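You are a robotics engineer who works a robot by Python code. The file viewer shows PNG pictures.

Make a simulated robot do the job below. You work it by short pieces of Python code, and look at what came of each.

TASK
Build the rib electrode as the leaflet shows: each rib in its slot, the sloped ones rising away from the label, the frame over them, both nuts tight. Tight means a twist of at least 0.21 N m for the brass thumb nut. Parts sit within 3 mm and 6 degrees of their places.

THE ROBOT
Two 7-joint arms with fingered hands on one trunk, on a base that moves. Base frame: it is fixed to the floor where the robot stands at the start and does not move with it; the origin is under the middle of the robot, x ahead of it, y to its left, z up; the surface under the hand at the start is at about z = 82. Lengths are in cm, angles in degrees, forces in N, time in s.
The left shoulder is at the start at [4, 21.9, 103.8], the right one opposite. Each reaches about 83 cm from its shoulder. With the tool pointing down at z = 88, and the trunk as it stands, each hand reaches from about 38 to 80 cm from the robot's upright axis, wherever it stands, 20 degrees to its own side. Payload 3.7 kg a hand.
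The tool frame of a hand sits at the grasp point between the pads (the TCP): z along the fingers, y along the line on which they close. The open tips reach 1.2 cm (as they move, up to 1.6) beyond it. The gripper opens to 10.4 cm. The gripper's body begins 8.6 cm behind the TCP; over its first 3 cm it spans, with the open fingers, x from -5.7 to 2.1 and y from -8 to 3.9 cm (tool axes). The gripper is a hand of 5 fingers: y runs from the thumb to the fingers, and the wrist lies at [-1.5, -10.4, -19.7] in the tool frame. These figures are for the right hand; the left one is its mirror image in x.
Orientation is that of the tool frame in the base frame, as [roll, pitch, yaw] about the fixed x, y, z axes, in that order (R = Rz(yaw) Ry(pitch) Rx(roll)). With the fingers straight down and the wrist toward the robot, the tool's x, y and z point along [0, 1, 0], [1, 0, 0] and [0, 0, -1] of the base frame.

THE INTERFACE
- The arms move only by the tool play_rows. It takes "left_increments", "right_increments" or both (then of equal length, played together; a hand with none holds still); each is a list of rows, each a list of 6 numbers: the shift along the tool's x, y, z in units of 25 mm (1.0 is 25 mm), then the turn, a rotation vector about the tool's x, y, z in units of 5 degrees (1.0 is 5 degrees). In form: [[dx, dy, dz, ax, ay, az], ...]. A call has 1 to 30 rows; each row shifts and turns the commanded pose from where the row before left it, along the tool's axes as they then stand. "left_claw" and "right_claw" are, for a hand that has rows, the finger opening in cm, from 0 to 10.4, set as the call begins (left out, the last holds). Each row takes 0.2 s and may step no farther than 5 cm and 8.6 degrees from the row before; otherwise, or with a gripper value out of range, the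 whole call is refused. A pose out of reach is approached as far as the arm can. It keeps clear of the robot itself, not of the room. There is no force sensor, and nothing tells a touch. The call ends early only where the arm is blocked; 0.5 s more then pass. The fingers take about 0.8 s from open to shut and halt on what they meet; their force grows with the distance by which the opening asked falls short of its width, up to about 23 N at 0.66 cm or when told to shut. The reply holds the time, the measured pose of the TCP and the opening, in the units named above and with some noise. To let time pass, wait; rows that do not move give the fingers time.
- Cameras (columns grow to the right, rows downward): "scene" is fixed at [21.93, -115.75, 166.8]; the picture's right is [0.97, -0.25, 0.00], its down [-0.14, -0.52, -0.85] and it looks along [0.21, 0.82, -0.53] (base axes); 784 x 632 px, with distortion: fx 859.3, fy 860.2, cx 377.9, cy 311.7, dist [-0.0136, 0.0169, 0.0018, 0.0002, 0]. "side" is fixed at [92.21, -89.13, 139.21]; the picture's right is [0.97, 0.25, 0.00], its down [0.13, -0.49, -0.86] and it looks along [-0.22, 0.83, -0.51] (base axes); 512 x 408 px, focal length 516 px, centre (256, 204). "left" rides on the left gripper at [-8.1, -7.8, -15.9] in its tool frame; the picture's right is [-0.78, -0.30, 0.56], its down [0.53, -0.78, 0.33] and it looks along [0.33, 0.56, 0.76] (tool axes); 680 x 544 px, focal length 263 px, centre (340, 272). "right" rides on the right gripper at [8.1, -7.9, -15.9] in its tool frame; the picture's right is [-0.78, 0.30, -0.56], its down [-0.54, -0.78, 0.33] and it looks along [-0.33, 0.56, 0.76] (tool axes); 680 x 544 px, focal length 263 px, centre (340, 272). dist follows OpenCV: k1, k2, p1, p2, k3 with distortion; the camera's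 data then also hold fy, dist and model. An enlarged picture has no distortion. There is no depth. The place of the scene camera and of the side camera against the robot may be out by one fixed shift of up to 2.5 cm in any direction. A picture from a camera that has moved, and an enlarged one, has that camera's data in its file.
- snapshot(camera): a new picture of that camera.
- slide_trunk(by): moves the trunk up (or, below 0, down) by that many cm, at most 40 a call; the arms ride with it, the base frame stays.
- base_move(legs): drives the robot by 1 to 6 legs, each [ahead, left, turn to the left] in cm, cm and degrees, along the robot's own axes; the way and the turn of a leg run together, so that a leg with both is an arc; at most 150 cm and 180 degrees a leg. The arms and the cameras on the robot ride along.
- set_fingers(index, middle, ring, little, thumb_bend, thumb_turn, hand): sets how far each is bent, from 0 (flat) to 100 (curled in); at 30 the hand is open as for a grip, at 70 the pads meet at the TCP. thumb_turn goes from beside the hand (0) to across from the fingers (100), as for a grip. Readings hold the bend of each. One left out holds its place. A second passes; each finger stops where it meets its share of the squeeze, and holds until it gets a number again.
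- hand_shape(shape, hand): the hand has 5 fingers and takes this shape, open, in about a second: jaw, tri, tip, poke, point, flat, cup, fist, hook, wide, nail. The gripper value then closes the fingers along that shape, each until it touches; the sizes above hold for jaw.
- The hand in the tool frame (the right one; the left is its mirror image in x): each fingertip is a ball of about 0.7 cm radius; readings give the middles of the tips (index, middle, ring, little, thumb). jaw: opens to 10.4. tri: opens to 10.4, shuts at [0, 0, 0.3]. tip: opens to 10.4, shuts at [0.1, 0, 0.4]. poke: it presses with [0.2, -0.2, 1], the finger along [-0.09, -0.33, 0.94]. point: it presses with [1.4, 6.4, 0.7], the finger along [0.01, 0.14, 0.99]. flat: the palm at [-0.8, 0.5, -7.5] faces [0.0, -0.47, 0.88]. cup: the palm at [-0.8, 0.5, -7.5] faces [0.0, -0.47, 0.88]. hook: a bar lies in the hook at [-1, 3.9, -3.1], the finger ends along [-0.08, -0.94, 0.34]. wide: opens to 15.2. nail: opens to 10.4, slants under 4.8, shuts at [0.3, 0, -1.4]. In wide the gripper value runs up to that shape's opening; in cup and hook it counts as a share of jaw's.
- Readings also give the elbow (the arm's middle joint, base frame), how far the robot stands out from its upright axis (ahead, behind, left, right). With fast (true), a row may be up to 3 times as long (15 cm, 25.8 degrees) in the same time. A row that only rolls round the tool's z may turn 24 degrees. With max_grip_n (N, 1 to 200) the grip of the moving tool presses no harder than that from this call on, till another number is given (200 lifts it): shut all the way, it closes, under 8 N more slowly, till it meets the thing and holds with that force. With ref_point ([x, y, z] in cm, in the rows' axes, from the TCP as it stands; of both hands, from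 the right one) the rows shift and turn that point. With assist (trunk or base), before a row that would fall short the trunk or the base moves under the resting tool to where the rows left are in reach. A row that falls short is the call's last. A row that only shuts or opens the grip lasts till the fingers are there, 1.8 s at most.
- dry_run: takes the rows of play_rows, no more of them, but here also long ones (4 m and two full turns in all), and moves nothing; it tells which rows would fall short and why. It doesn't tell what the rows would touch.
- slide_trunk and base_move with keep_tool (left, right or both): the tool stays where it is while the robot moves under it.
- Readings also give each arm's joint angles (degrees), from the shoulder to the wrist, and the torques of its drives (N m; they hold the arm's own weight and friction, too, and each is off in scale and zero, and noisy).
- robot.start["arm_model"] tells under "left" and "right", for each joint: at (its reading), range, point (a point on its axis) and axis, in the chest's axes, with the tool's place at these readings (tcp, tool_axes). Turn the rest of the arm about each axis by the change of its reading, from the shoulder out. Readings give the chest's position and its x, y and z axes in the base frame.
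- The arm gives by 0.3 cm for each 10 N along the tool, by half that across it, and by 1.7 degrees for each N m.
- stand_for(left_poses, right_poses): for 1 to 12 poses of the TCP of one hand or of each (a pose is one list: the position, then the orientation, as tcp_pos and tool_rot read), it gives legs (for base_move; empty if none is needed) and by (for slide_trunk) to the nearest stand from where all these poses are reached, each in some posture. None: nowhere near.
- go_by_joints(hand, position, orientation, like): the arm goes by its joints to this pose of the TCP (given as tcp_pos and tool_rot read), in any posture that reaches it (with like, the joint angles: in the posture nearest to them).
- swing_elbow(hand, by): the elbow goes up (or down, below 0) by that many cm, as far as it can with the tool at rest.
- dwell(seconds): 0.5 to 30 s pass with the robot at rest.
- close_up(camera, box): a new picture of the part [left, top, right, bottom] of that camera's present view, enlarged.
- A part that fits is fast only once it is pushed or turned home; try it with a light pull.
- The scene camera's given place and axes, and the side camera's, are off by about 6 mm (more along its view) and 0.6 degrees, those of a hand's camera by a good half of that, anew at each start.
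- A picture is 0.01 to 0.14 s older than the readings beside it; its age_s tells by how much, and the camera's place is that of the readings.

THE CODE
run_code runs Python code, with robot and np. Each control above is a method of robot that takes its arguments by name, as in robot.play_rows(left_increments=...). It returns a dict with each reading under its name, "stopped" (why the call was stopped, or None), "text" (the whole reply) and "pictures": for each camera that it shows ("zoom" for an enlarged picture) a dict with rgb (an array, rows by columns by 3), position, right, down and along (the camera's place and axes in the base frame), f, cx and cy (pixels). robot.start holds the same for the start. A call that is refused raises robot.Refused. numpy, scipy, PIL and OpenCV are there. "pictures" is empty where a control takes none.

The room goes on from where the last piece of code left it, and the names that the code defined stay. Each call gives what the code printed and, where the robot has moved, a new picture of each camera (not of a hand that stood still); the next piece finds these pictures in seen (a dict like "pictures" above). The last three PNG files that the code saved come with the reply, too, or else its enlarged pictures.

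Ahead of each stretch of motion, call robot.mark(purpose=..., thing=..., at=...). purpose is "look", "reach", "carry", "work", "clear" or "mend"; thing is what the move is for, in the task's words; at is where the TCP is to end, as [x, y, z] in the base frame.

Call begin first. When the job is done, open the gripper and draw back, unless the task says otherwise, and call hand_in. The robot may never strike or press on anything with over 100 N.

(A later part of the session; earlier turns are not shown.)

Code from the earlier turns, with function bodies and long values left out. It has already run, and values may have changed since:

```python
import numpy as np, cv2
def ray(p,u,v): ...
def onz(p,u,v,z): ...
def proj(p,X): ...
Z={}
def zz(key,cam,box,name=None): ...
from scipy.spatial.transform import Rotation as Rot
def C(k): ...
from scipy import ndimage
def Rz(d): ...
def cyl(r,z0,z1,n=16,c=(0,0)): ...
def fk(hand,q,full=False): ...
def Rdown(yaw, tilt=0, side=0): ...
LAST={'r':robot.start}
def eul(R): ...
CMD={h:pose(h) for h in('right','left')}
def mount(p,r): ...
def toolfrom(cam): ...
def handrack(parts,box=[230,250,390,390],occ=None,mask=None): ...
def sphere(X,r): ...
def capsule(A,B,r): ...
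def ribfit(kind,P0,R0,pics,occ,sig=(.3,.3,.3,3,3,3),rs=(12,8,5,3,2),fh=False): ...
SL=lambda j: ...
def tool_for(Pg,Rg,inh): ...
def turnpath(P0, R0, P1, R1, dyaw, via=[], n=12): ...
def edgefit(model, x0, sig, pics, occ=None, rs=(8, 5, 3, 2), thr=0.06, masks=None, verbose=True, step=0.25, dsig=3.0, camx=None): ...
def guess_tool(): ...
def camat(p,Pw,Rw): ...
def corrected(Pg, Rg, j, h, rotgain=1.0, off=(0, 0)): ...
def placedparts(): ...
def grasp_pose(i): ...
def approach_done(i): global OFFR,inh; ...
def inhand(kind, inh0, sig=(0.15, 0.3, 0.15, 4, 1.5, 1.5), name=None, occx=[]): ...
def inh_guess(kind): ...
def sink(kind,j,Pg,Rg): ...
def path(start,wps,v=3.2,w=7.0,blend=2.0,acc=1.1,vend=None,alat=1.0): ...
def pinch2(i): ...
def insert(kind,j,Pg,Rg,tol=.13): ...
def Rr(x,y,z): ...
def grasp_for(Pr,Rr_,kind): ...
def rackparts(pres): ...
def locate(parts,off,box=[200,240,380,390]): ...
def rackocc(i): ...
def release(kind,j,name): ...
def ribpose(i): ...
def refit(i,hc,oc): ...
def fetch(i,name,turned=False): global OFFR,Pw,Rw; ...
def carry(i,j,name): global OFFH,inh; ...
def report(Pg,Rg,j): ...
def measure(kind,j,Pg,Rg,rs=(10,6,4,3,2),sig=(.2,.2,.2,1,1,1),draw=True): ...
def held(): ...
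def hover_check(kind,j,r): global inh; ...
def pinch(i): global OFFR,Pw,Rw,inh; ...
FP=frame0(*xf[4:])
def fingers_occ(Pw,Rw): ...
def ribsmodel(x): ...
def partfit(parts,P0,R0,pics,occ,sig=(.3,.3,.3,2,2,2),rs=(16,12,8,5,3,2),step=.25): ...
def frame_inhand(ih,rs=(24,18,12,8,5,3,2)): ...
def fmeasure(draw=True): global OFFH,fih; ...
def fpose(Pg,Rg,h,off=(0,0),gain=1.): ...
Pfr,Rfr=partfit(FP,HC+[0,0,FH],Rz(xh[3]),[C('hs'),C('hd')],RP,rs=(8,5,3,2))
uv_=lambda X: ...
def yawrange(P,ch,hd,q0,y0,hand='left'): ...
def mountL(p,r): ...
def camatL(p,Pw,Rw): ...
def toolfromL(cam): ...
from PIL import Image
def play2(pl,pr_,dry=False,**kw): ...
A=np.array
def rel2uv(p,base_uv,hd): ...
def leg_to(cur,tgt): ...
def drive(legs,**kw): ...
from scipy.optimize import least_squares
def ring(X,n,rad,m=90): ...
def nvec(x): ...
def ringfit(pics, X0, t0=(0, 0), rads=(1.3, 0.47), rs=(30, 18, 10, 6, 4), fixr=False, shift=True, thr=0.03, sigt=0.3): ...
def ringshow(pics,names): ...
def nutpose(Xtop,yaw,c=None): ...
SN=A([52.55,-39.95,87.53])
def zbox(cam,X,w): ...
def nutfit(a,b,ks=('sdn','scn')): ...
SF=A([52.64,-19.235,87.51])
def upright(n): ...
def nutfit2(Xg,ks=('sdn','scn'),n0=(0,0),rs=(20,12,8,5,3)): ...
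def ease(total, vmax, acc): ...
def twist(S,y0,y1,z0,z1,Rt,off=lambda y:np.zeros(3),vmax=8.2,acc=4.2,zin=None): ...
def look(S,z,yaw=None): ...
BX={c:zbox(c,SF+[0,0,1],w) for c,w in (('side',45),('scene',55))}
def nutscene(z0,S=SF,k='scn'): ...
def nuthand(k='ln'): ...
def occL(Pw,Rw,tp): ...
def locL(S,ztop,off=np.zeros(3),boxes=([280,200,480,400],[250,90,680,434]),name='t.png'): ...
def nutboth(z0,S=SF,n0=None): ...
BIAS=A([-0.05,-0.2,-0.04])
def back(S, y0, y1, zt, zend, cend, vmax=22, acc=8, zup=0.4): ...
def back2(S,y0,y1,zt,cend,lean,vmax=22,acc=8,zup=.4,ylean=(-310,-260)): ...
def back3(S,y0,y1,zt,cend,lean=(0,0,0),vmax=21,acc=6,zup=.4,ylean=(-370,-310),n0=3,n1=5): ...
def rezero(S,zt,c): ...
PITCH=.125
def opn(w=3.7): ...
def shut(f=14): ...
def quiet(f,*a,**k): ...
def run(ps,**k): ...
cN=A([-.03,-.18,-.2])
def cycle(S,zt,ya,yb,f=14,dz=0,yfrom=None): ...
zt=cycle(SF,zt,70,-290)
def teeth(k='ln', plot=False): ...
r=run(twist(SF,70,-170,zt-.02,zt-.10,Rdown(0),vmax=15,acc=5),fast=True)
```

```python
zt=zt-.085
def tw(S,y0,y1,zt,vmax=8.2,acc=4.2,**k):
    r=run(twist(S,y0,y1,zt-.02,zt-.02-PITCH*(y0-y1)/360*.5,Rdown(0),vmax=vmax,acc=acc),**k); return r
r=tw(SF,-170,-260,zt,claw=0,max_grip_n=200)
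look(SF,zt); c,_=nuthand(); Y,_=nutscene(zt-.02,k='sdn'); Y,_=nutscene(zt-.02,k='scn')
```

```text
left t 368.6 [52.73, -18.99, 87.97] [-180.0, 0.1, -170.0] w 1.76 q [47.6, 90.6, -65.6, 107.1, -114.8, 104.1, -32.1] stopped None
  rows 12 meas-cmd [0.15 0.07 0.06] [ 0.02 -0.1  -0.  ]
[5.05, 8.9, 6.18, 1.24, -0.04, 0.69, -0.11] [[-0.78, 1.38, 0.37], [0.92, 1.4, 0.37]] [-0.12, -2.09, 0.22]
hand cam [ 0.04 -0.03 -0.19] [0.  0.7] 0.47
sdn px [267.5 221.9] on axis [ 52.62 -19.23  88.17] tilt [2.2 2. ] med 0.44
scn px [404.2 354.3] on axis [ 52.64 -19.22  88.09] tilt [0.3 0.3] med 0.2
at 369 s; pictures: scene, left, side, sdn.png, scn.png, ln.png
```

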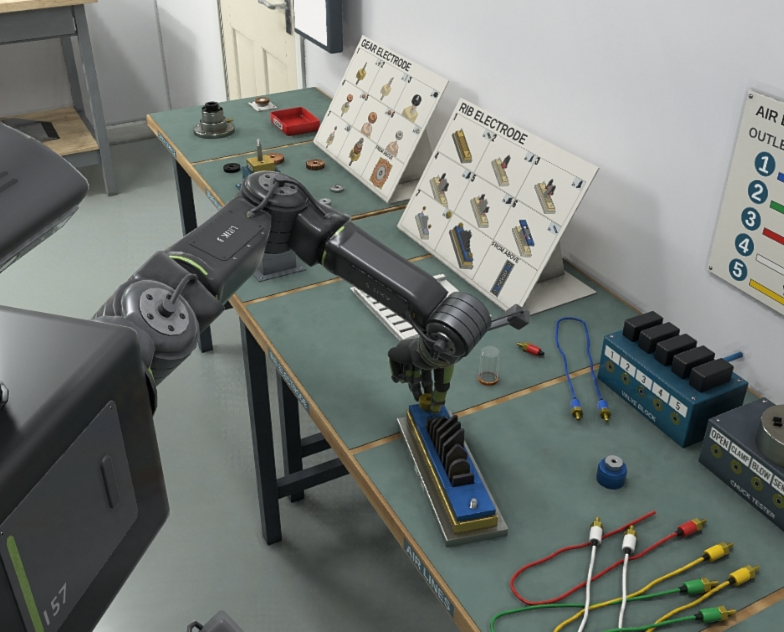

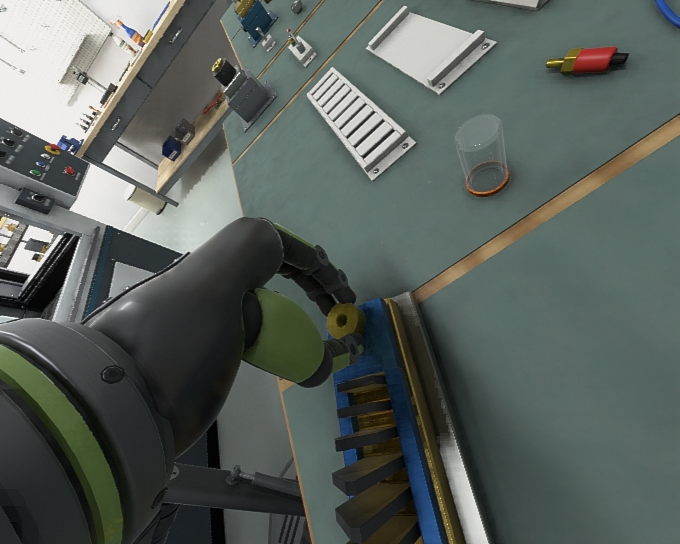

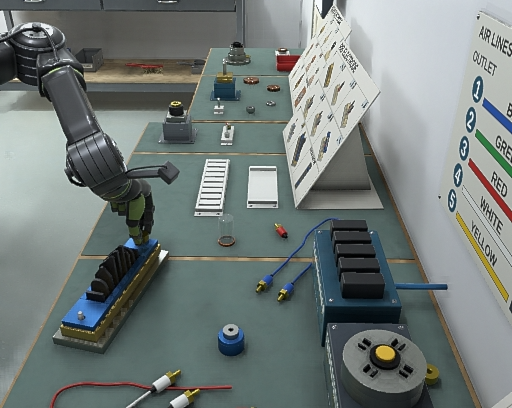

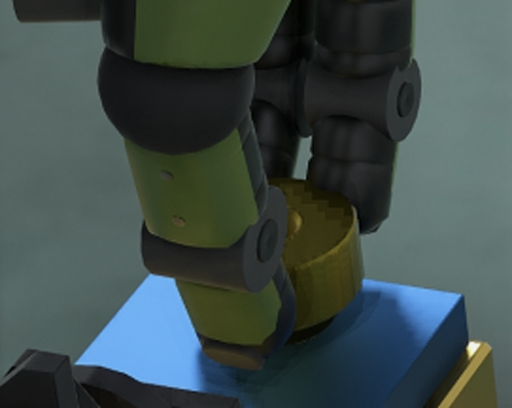

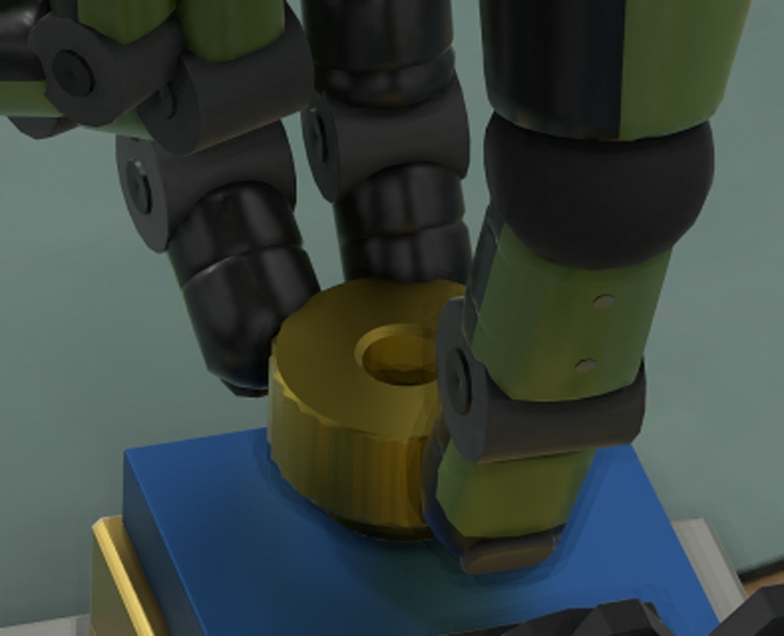

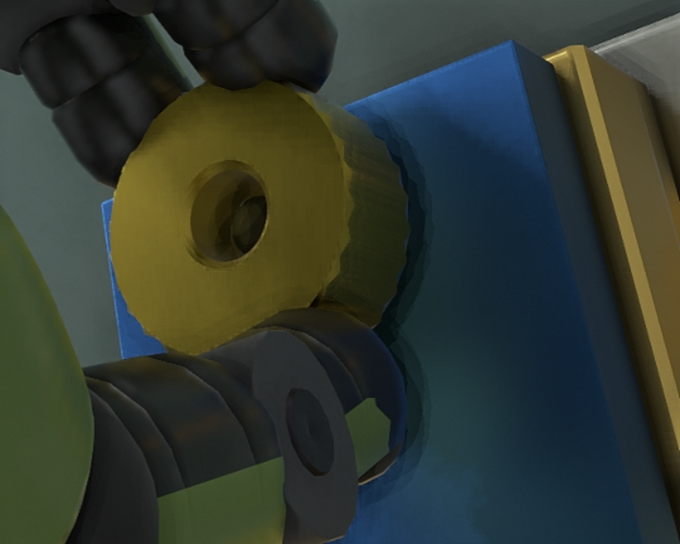

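```python
zz('fs','scene',[395,400,515,545],'a.png'); zz('fd','side',[50,230,175,355],'b.png')
Pw,Rw=CMD['left']; oc=occL(Pw,Rw,LAST['r']['left_fingertips'])+[cyl(1.5,86.4,88.2,12,SF[:2])]
RIBO=[(A([[x,y,z] for x in (50.4,54.8) for y in (-36,-23.2) for z in (86.4,89.)]+[[54.8,y,91.7] for y in (-31.5,-27.7)]),[])]
Pf2,Rf2=partfit(FP,Pfr,Rfr,[C('fs'),C('fd')],oc+RIBO,sig=(.1,.1,.1,.5,.5,.5),rs=(5,3,2)); print(Pf2-Pfr,eul(Rf2),eul(Rfr))
zz('stN3','scene',zbox('scene',SN-[0,0,.5],20),'t.png')
Image.fromarray(np.hstack([Z['stN']['rgb'],Z['stN3']['rgb']])).save('c.png')
```

```text
edgefit n [322, 317] med 0.39
[ 0.01  0.01 -0.01] [-0.18  0.1  -0.06] [ 0.14 -0.05 -0.31]
at 369 s; pictures: b.png, t.png, c.png
```

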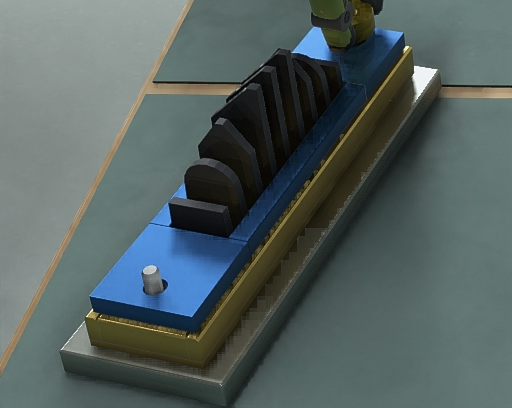

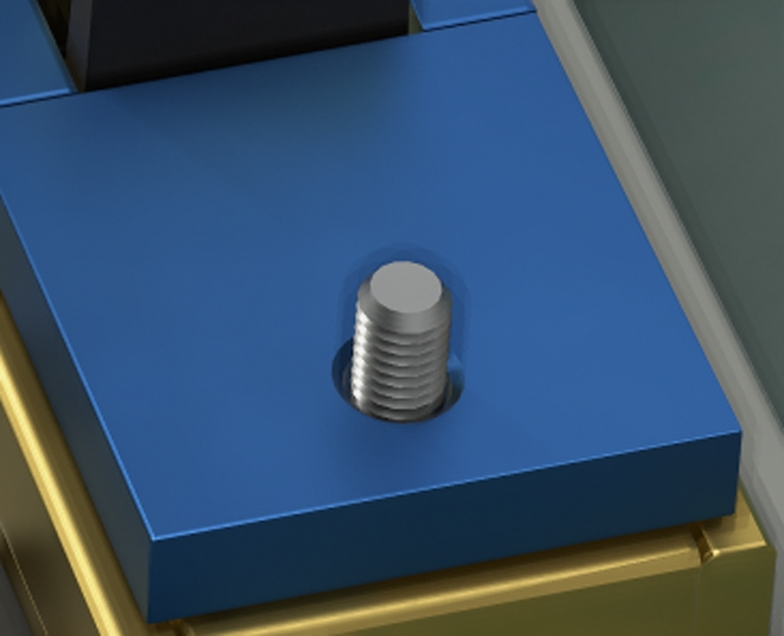

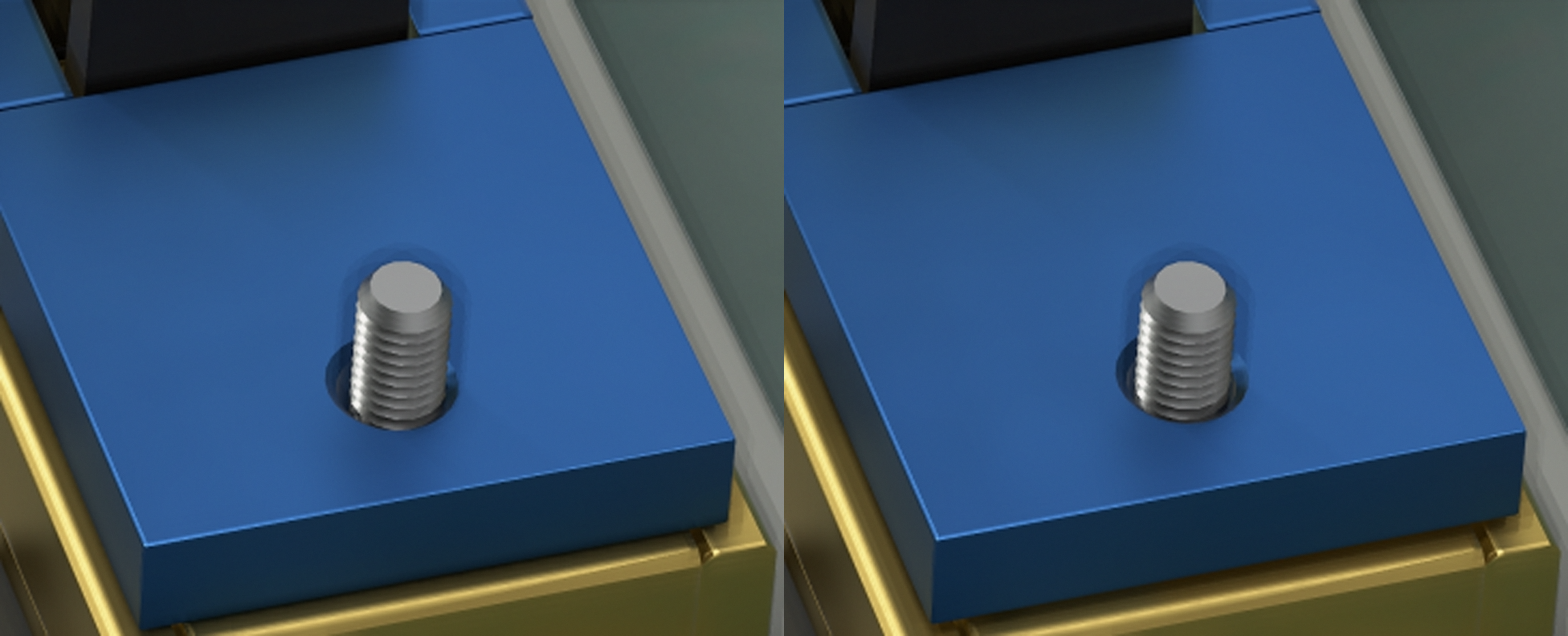

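```python
Z['g1']=Z['ln']; Z['scn1']=Z['scn']; zz('w1','left',[340,280,440,400],'t.png')
r=tw(SF,-260,-290,zt-.015,vmax=6,acc=3)
look(SF,zt); c,_=nuthand(); Y,_=nutscene(zt-.02,k='sdn'); Z['g2']=Z['ln']
zz('stN4','scene',zbox('scene',SN-[0,0,.5],20),'t.png')
Image.fromarray(np.hstack([Z['stN3']['rgb'],Z['stN4']['rgb']])).save('c.png')
def unwrap(k):
    c,nh_=quiet(nuthand,k); cl=camatL(Z[k],A([0,0,0.]),Rdown(0)); im=Z[k]['rgb'].astype(float)
    th=np.radians(np.arange(150,300,.2)); rows=[]
    for s in np.arange(-.2,1.45,.012):
        rad=1.38+min(s,0); dz=max(s,0)
        uv=proj(cl,(c+np.c_[rad*np.cos(th),rad*np.sin(th),np.full(len(th),dz)])@Rdown(0).T)
        rows.append(np.stack([ndimage.map_coordinates(im[...,j],[uv[:,1],uv[:,0]],order=1) for j in range(3)],-1))
    return (255*(A(rows)/255)**.6).astype(np.uint8)
Image.fromarray(np.vstack([unwrap(k) for k in ('g0','g1','g2')])).save('b.png')
```

```text
left t 370.4 [52.72, -19.01, 87.9] [179.9, 0.0, 159.9] w 1.74 q [51.5, 99.2, -74.5, 118.2, -127.1, 88.7, -52.4] stopped None
  rows 6 meas-cmd [ 0.05  0.05 -0.01] [ 0.09 -0.03 -0.1 ]
[2.49, 7.95, 4.75, 1.35, 0.19, 0.63, -0.12] [[-0.71, 1.44, 0.44], [0.79, 1.46, 0.36]] [-0.12, -2.09, 0.22]
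hand cam [ 0.1  -0.03 -0.13] [-0.8  0.6] 0.27
sdn px [267.9 224.4] on axis [ 52.63 -19.24  88.13] tilt [0.3 0.2] med 0.21
at 370 s; pictures: scene, left, side, t.png, c.png, b.png
```

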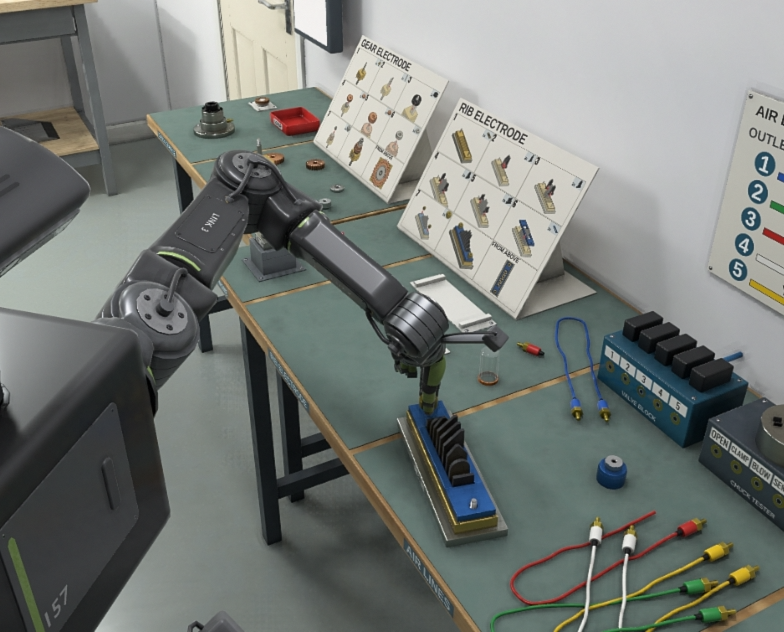

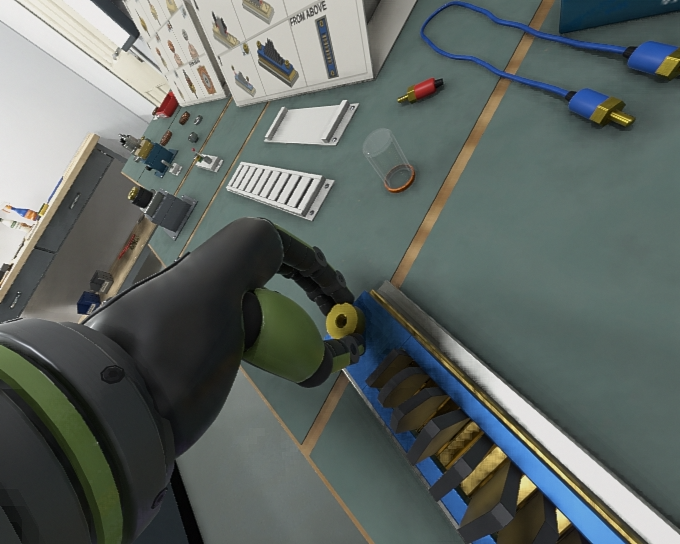

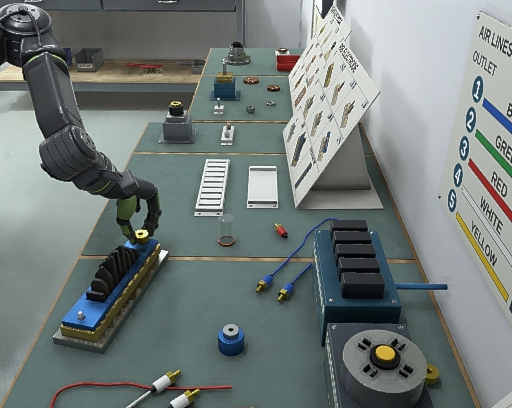

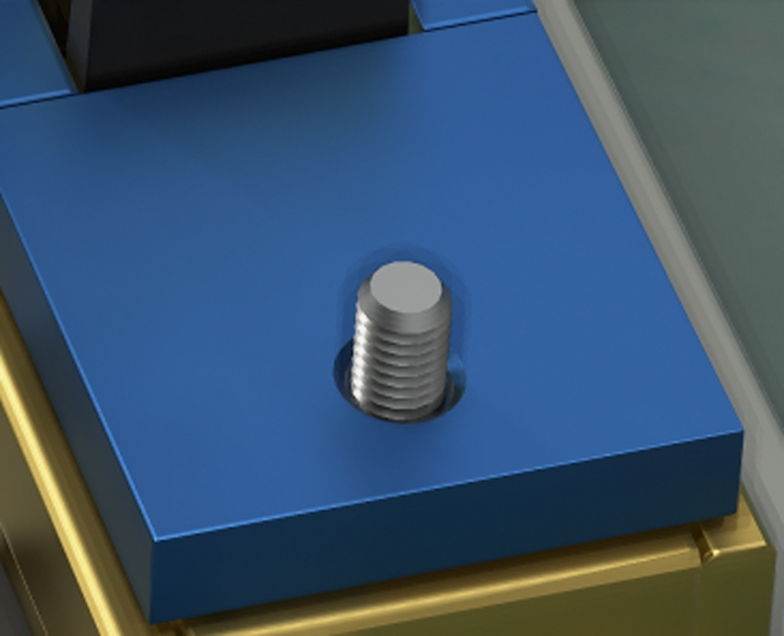

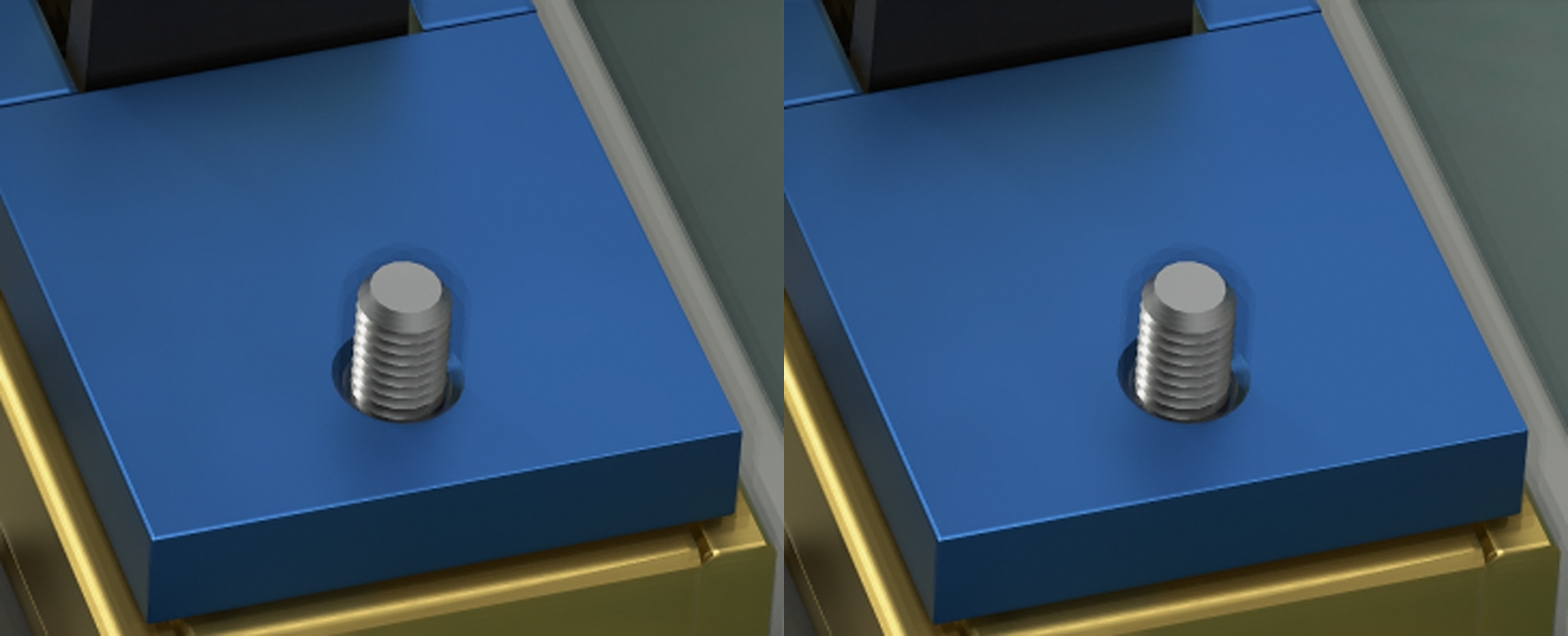

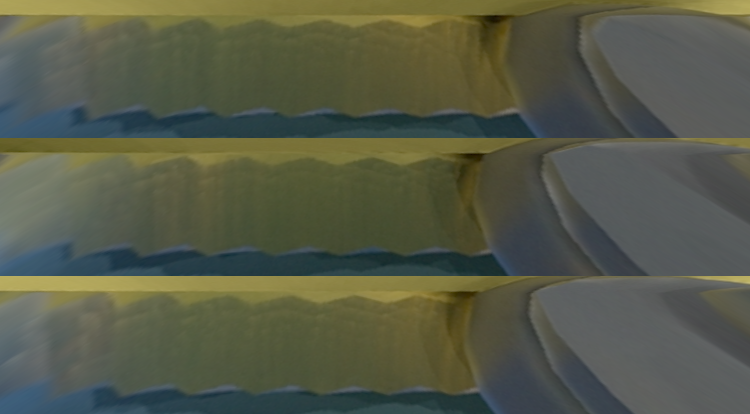

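```python
r=tw(SF,-290,-325,zt-.02,vmax=6,acc=3)
look(SF,zt); c,_=nuthand(); Y,_=nutscene(zt-.04,k='sdn'); Z['g3']=Z['ln']; TQ=[r['left_joint torques']]
zz('stN5','scene',zbox('scene',SN-[0,0,.5],20),'t.png')
Image.fromarray(np.hstack([Z['stN4']['rgb'],Z['stN5']['rgb']])).save('c.png')
Image.fromarray(np.vstack([unwrap(k) for k in ('g0','g1','g2','g3')])).save('b.png')
Image.fromarray(np.hstack([(255*(Z[k]['rgb']/255)**.7).astype(np.uint8)[:,:480] for k in ('g0','g2','g3')])).save('a.png')
def jac(q):
    p,r_,pts,ax=fk('left',q,True); return np.hstack([np.cross(ax,p-pts)/100,ax])
print(np.round(jac(r['left_joint angles']),3))
```

```text
left t 372.1 [52.84, -19.01, 87.87] [-180.0, 0.0, 125.2] w 1.71 q [47.0, 110.4, -78.2, 123.8, -138.1, 60.0, -75.6] stopped None
  rows 7 meas-cmd [ 0.07  0.1  -0.03] [-0.   0.   0.2]
[1.01, 8.8, 5.28, 0.72, -0.18, 0.01, -0.18] [[-0.56, 1.5, 0.4], [0.98, 1.42, 0.43]] [0.07, -1.98, 0.29]
hand cam [ 0.04 -0.02 -0.19] [-1.2 -0.4] 0.51
sdn px [267.8 224.7] on axis [ 52.62 -19.25  88.12] tilt [0.2 0. ] med 0.23
[[ 0.29 -0.    0.24  0.   -1.   -0.  ]
 [-0.25  0.37  0.23  0.68 -0.    0.73]
 [ 0.35  0.02  0.31  0.26 -0.94 -0.24]
 [ 0.01 -0.44 -0.04 -0.53  0.07 -0.85]
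 [-0.09 -0.13 -0.09 -0.82  0.24  0.53]
 [-0.17  0.14  0.01  0.55  0.59  0.59]
 [ 0.04 -0.    0.01 -0.26 -0.55  0.8 ]]
at 372 s; pictures: scene, left, side, c.png, b.png, a.png
```

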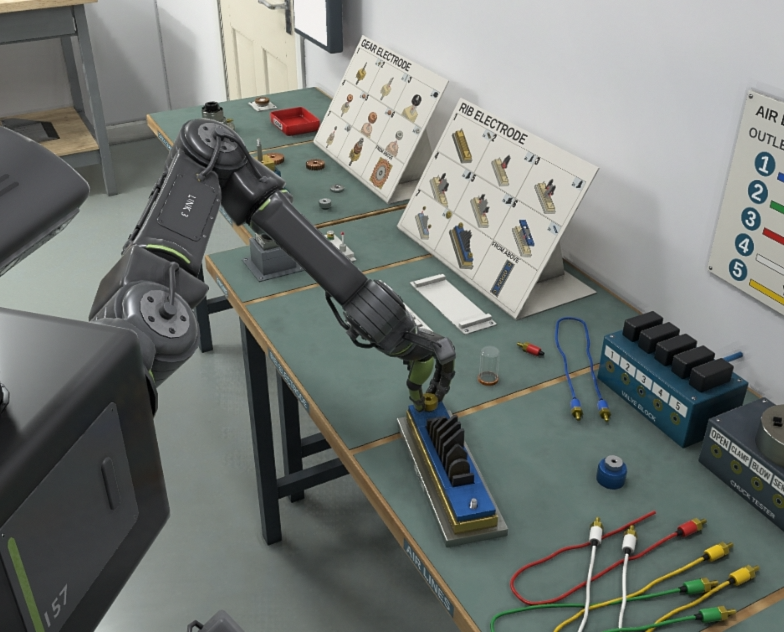

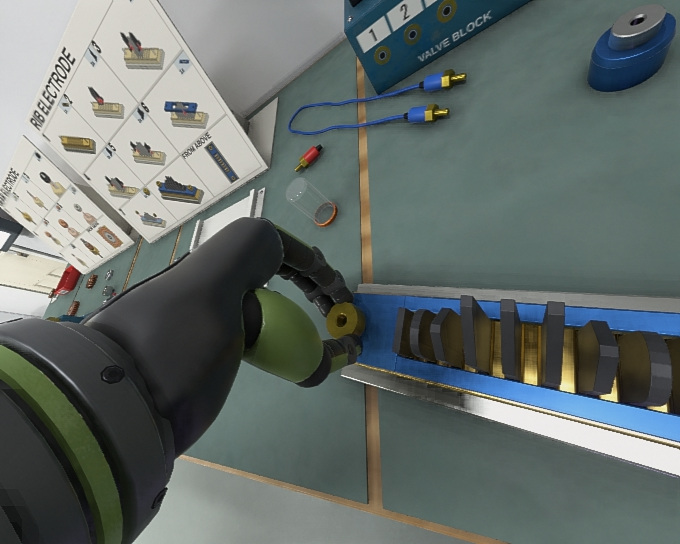

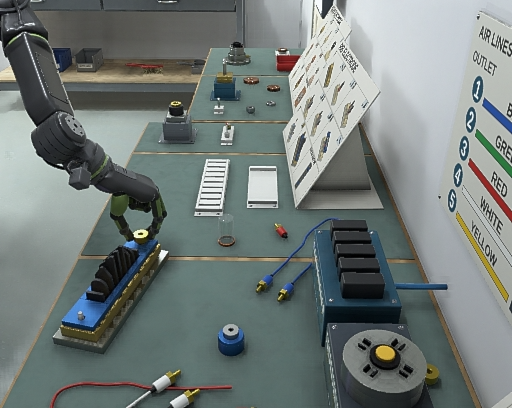

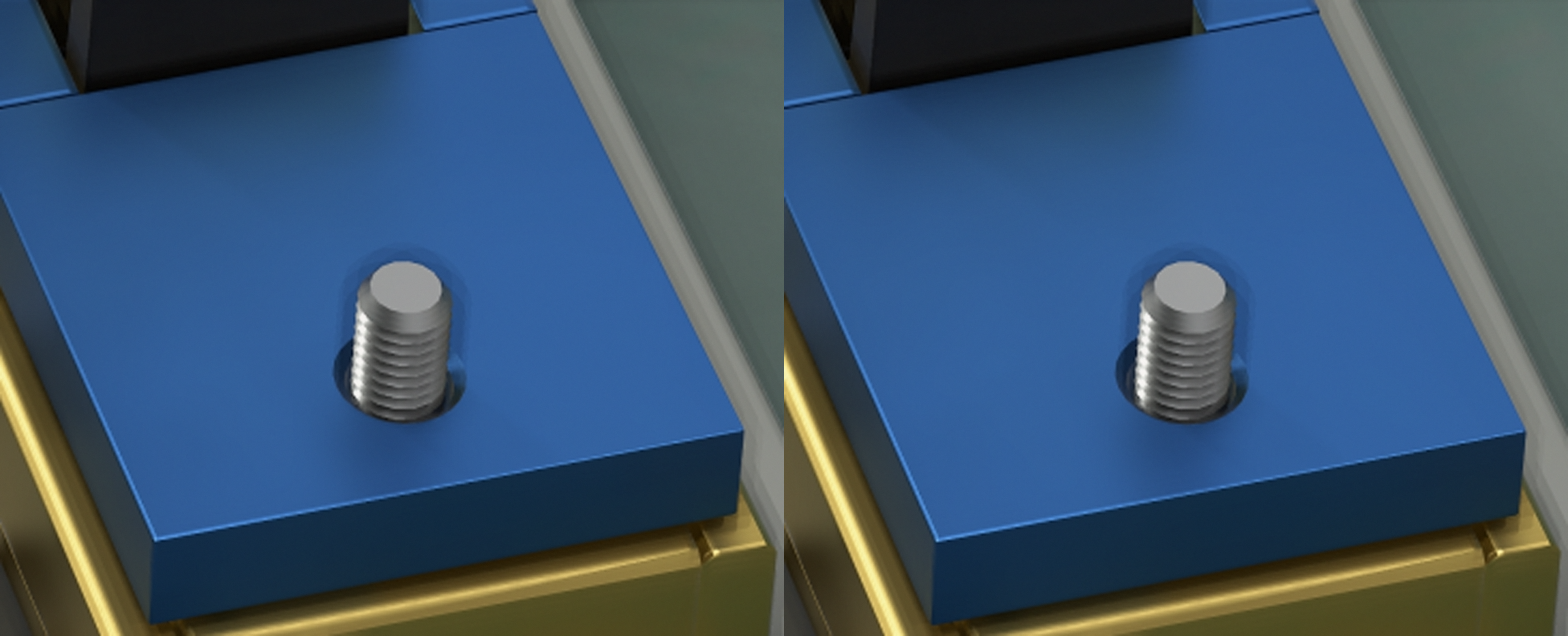

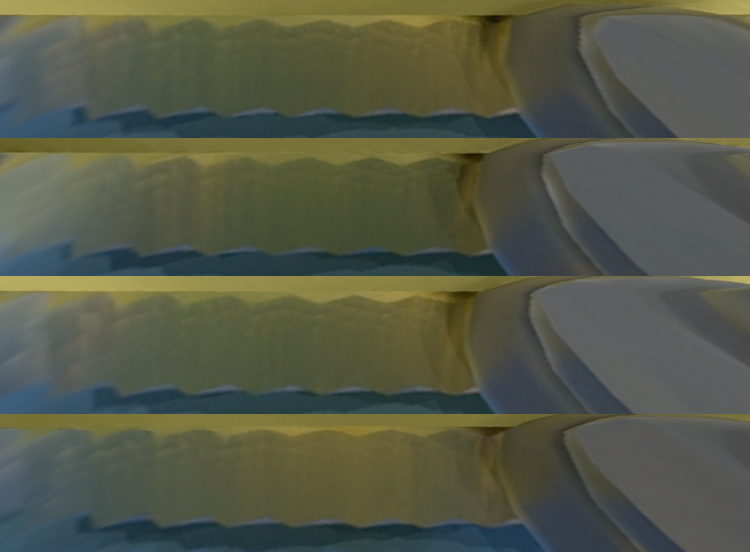

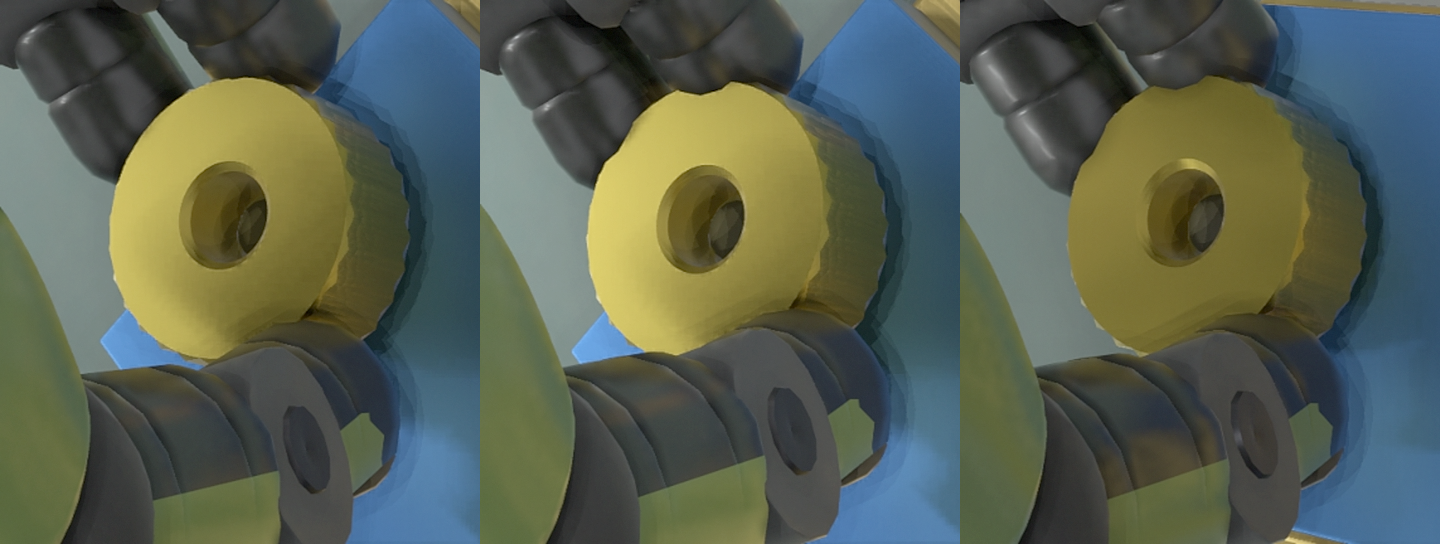

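```python
TILES=[[x,y,x+170,y+136] for x in (170,340,510) for y in (0,136,272,408)]+[[0,68,170,204]]
def tiles():
    out=[]
    for b in TILES:
        p=robot.close_up(camera='left',box=b)['pictures']['zoom']; out.append(dict(p))
    return out
def spring(T0,T1):
    Pc,Rc=CMD['left']; Xs=[];obs=[]
    for it,(a,b) in enumerate(zip(T0,T1)):
        # axes of the enlarged picture within the tool frame are the same for both
        ca=camatZ(a,Pc,Rc); g0=cv2.cvtColor(a['rgb'],cv2.COLOR_RGB2GRAY); g1=cv2.cvtColor(b['rgb'],cv2.COLOR_RGB2GRAY)
        nm=lambda g:np.clip((cv2.GaussianBlur(g.astype(np.float32),(0,0),1.2)+8)/(cv2.GaussianBlur(g.astype(np.float32),(0,0),15)+8)*110,0,255).astype(np.uint8)
        g0,g1=nm(g0),nm(g1)
        pts=cv2.goodFeaturesToTrack(g0,40,.08,22,blockSize=9)
        if pts is None: continue
        q,st,er=cv2.calcOpticalFlowPyrLK(g0,g1,pts,None,winSize=(31,31),maxLevel=3); pb,st2,_=cv2.calcOpticalFlowPyrLK(g1,g0,q,None,winSize=(31,31),maxLevel=3)
        ev=cv2.cornerMinEigenVal(g0,9)
        for p0,p1,p2,s in zip(pts[:,0],q[:,0],pb[:,0],st[:,0]):
            if not s or np.linalg.norm(p2-p0)>.2 or ev[int(p0[1]),int(p0[0])]<4e-4: continue
            u0,v0=proj(camatL(FULL,Pc,Rc),ca['position']+ray(ca,*p0)[1])
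            if cv2.pointPolygonTest(HANDPOLY,(float(u0),float(v0)),True)>-8: continue
            o,d=ray(ca,*p0)
            Xf=onz(ca,*p0,86.35)
            if d[2]>-.25: Xw=o+d*70
            elif abs(Xf[0]-52.6)<3.5 and abs(Xf[1]+29.6)<13: Xw=Xf
            else: Xw=onz(ca,*p0,83.)
            Xs.append(Xw); obs.append((ca,p1))
    Xs=A(Xs)
    def f(x):
        Rr=Rot.from_rotvec(np.radians(x[3:])).as_matrix(); Y=(Xs-Pc-x[:3])@Rr+Pc
        return np.concatenate([proj(ca,y)-p1 for y,(ca,p1) in zip(Y,obs)])
    s=least_squares(f,np.zeros(6),loss='soft_l1',f_scale=.3); cov=np.linalg.inv(s.jac.T@s.jac)*.3**2
    print('n',len(Xs),'shift',np.round(s.x[:3],3),'turn',np.round(s.x[3:],3),'sd',np.round(np.sqrt(np.diag(cov)),3),'med',round(np.median(abs(s.fun)),2)); return s.x
FULL=dict(robot.snapshot(camera='left')['pictures']['left'])
HANDPOLY=A([[0,315],[80,315],[230,212],[290,218],[360,280],[375,330],[372,375],[320,398],[250,360],[180,470],[140,544],[0,544]],np.float32)
T0=tiles(); print({k:T0[3][k] for k in ('f','cx','cy','right','along')},{k:FULL[k] for k in ('f','cx','cy','right','along')})
camatZ=camatL
r0=LAST['r']; r=opn(); print(r0['left_joint torques'],r['left_joint torques'],r0['left_joint angles'],r['left_joint angles'])
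T1=tiles(); x=spring(T0,T1)
look(SF,zt); c,_=nuthand(); Y,_=nutscene(zt-.04,k='sdn'); Y,_=nutscene(zt-.04,k='scn'); Z['g4']=Z['ln']
Image.fromarray(np.vstack([unwrap(k) for k in ('g3','g4')])).save('b.png')
```

```text
{'f': 1052.9, 'cx': 680.0, 'cy': -544.0, 'right': array([ 0.2 , -0.8 , -0.56]), 'along': array([ 0.26,  0.59, -0.76])} {'f': 263.2, 'cx': 340.0, 'cy': 272.0, 'right': array([ 0.2 , -0.8 , -0.56]), 'along': array([ 0.26,  0.59, -0.76])}
left t 374.2 [52.83, -18.96, 87.87] [-179.8, -0.1, 125.1] w 3.86 q [46.9, 110.5, -78.3, 123.6, -137.9, 59.6, -75.9] stopped None
  rows 1 meas-cmd [ 0.06  0.15 -0.03] [-0.03  0.22  0.1 ]
[1.01, 8.8, 5.28, 0.72, -0.18, 0.01, -0.18] [1.61, 8.49, 5.85, 0.1, -0.59, 0.22, 0.07] [47.0, 110.4, -78.2, 123.8, -138.1, 60.0, -75.6] [46.9, 110.5, -78.3, 123.6, -137.9, 59.6, -75.9]
n 184 shift [-0.02  0.07  0.02] turn [-0.11  0.05 -0.14] sd [0.   0.   0.   0.   0.01 0.  ] med 0.19
[1.61, 8.49, 5.85, 0.1, -0.59, 0.22, 0.07] [[-0.88, 2.52, 0.39], [0.96, 2.59, 0.41]] [0.03, -2.73, 0.23]
hand cam [-0.04 -0.06 -0.23] [-0.7  0.8] 0.35
sdn px [267.7 224.3] on axis [ 52.62 -19.25  88.13] tilt [ 0.2 -0.1] med 0.04
scn px [404.7 354.9] on axis [ 52.64 -19.23  88.09] tilt [-0.1  0.3] med 0.13
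at 374 s; pictures: scene, left, side, scn.png, ln.png, b.png
```

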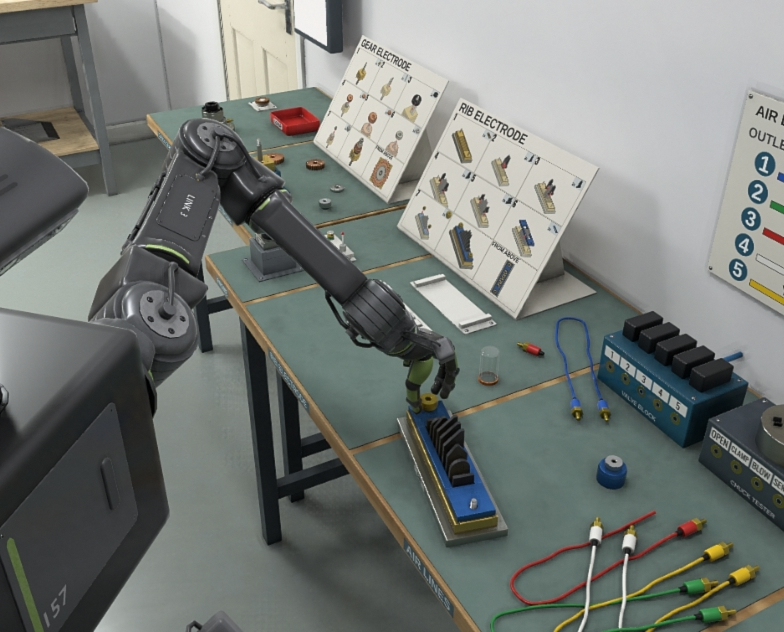

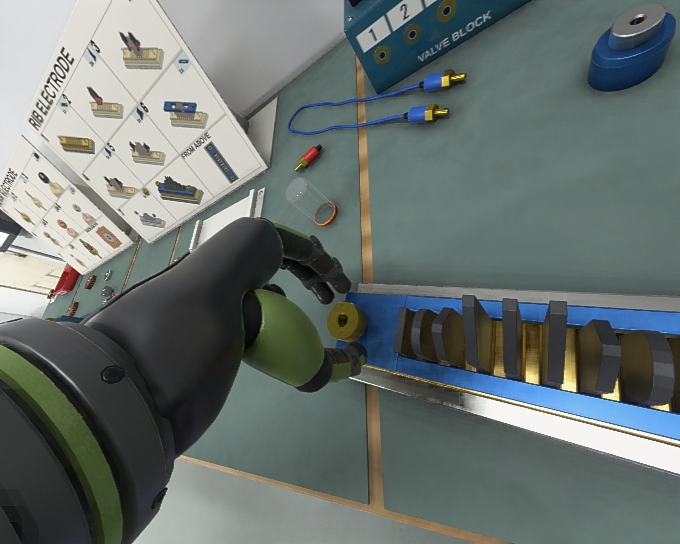

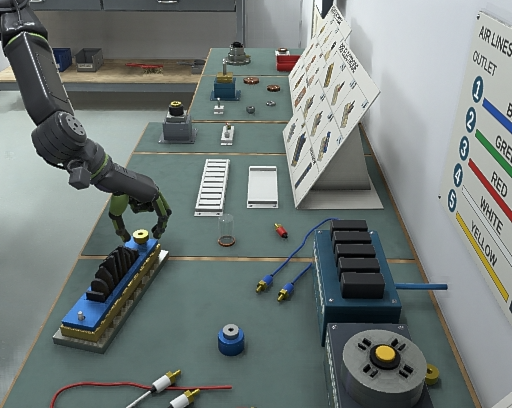

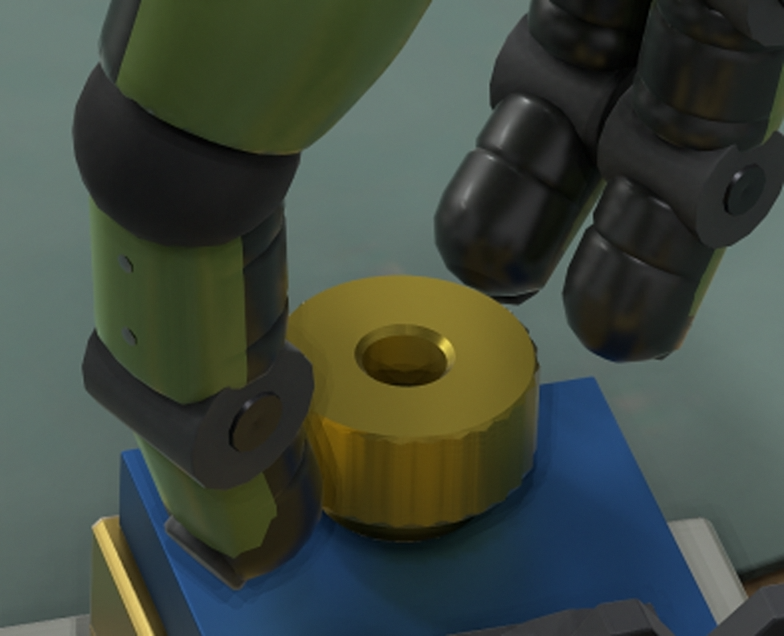

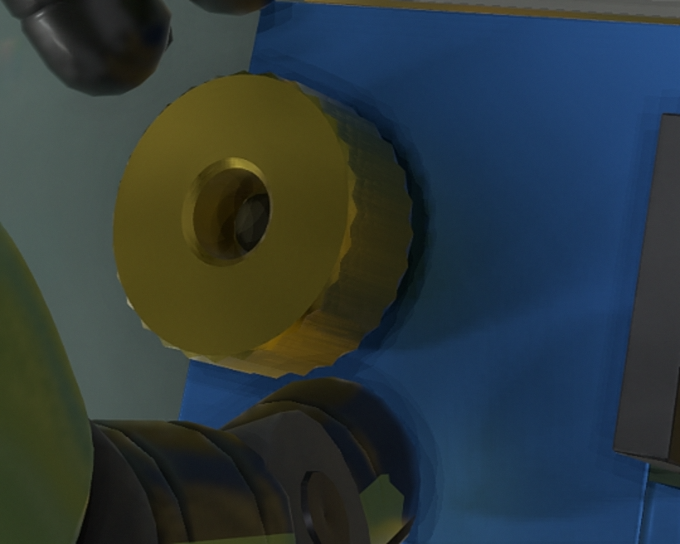

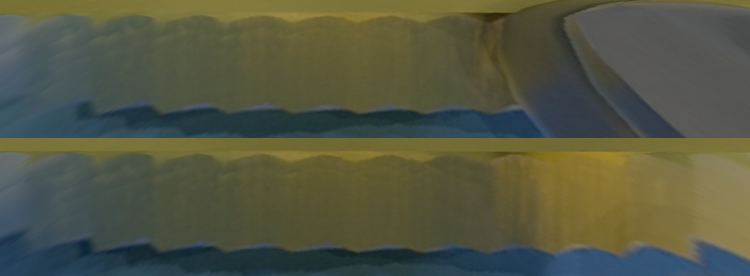

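```python
J=jac(r['left_joint angles']); dt=A(r0['left_joint torques'])-A(r['left_joint torques'])
W=np.diag(1/A([.3,.3,.2,.2,.06,.06,.04]))
w,*_=np.linalg.lstsq(W@J,W@dt,rcond=None); cov=np.linalg.inv(J.T@W@W@J)
print('F,M (chest axes)',w,'sd',np.sqrt(np.diag(cov)),'res',J@w-dt)
print('world F',Rz(-29.7)@w[:3])
# with the force taken from the spring-back
Fw=A([x[0]/.015,x[1]/.015,x[2]/.03]); Fc=Rz(29.7)@Fw; print(Fc)
w2,*_=np.linalg.lstsq(W@J[:,3:],W@(dt-J[:,:3]@Fc),rcond=None); print(w2)
# joint motion that explains the spring-back
dx=np.r_[Rz(29.7)@x[:3]/100,Rz(29.7)@np.radians(x[3:])]; print('dq',np.degrees(np.linalg.pinv(J.T)@dx))
zz('fs','scene',[395,385,515,545],'a.png'); zz('fd','side',[50,220,175,355],'b.png')
oc=occL(*CMD['left'],LAST['r']['left_fingertips'])+[cyl(1.5,86.4,88.2,12,SF[:2])]
Pf2,Rf2=partfit(FP,Pfr,Rfr,[C('fs'),C('fd')],oc+RIBO,sig=(.1,.1,.1,.5,.5,.5),rs=(5,3,2)); print(Pf2-Pfr,eul(Rf2),eul(Rfr))
zz('gp','left',[345,335,445,415],'c.png')
```

```text
F,M (chest axes) [-3.14  0.22  1.21 -0.7  -0.17 -0.52] sd [1.09 0.67 0.82 0.18 0.23 0.12] res [ 0.15 -0.01 -0.05 -0.   -0.    0.   -0.  ]
world F [-2.62  1.75  1.21]
[-3.43  3.4   0.53]
[-1.33 -0.29 -0.79]
dq [-0.01  0.2  -0.06 -0.07  0.16 -0.41 -0.26]
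edgefit n [310, 311] med 0.42
[-0.01 -0.01 -0.02] [-0.07 -0.02  0.06] [ 0.14 -0.05 -0.31]
at 374 s; pictures: a.png, b.png, c.png
```

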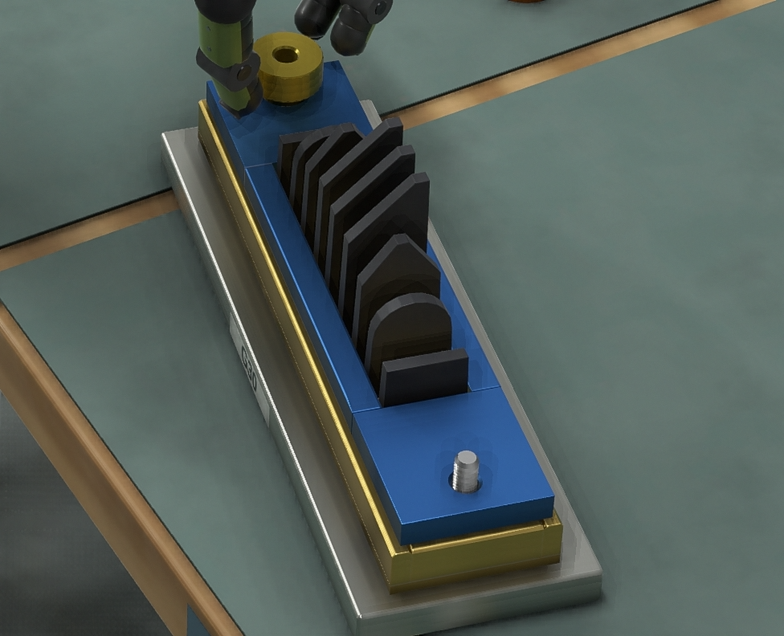

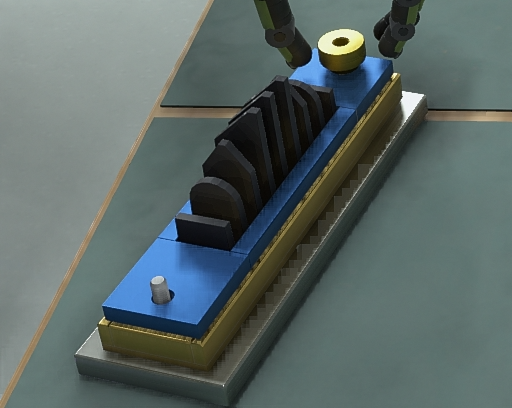

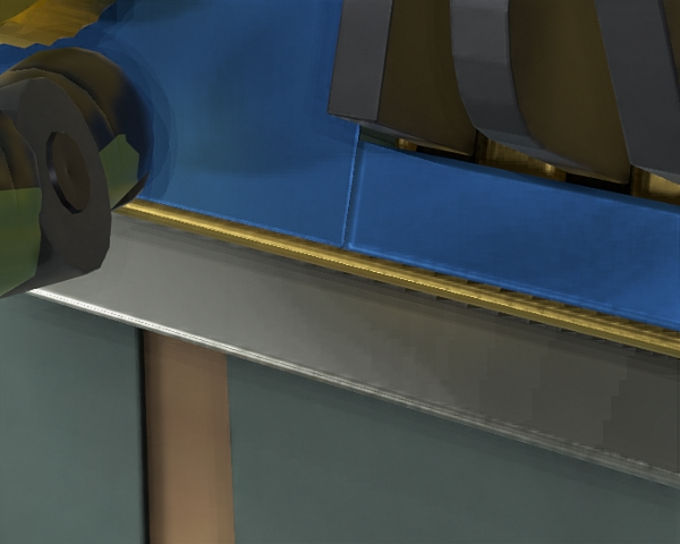

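```python
zt=88.105; rezero(SF,zt,c+BIAS)
cN=A([-.03,-.2,-.22])
r=quiet(run,back3(SF,-325,-225,zt,cN,zup=.5,vmax=20,acc=7,n0=2,n1=3),fast=True); print('open ',r['left_joint torques'])
zz('ln','left',[312,292,402,364]); nuthand()
r=quiet(shut,200); print('shut ',r['left_joint torques'],r['left_fingertips'],r['left_tool_rot']); zz('g0','left',[312,292,402,364],'t.png'); nuthand('g0')
r=quiet(tw,SF,-225,-244.3,zt+.02,vmax=5,acc=2.6); print('twist',r['left_joint torques'],r['left_fingertips'],r['left_tool_rot']); zz('g1','left',[312,292,402,364],'t.png'); nuthand('g1')
zz('scn','scene',BX['scene']); nutscene(88.1)
Image.fromarray(np.vstack([unwrap(k) for k in ('ln','g0','g1')])).save('b.png')
Image.fromarray(np.hstack([(255*(Z[k]['rgb']/255)**.7).astype(np.uint8)[:,:480] for k in ('g0','g1')])).save('a.png')
```

```text
re-zero [ 0.03  0.1  -0.07]
open  [6.85, 8.45, 5.94, 0.46, -0.23, 0.72, -0.02]
hand cam [-0.1   0.18 -0.12] [0.1 0.2] 0.24
shut  [5.55, 10.48, 5.49, 0.45, -0.25, 1.21, 0.15] [[-0.83, 1.56, 0.33], [0.87, 1.48, 0.3], [2.53, -0.6, -6.5], [3.76, -0.63, -6.99], [0.01, -1.89, 0.31]] [-179.9, -0.1, -135.3]
hand cam [-0.07  0.17 -0.12] [-0.   0.1] 0.24
twist [6.07, 10.78, 6.4, -0.32, -1.45, 0.72, 0.05] [[-0.8, 1.65, 0.41], [0.91, 1.28, 0.27], [2.49, -0.43, -6.58], [3.65, -0.48, -7.09], [-0.46, -1.86, 0.28]] [-179.8, -0.4, -153.4]
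hand cam [-0.36  0.06 -0.29] [1.5 0.1] 0.27
scn px [404.6 355.3] on axis [ 52.64 -19.23  88.08] tilt [0.2 0.3] med 0.04
at 380 s; pictures: scene, left, side, scn.png, b.png, a.png
```

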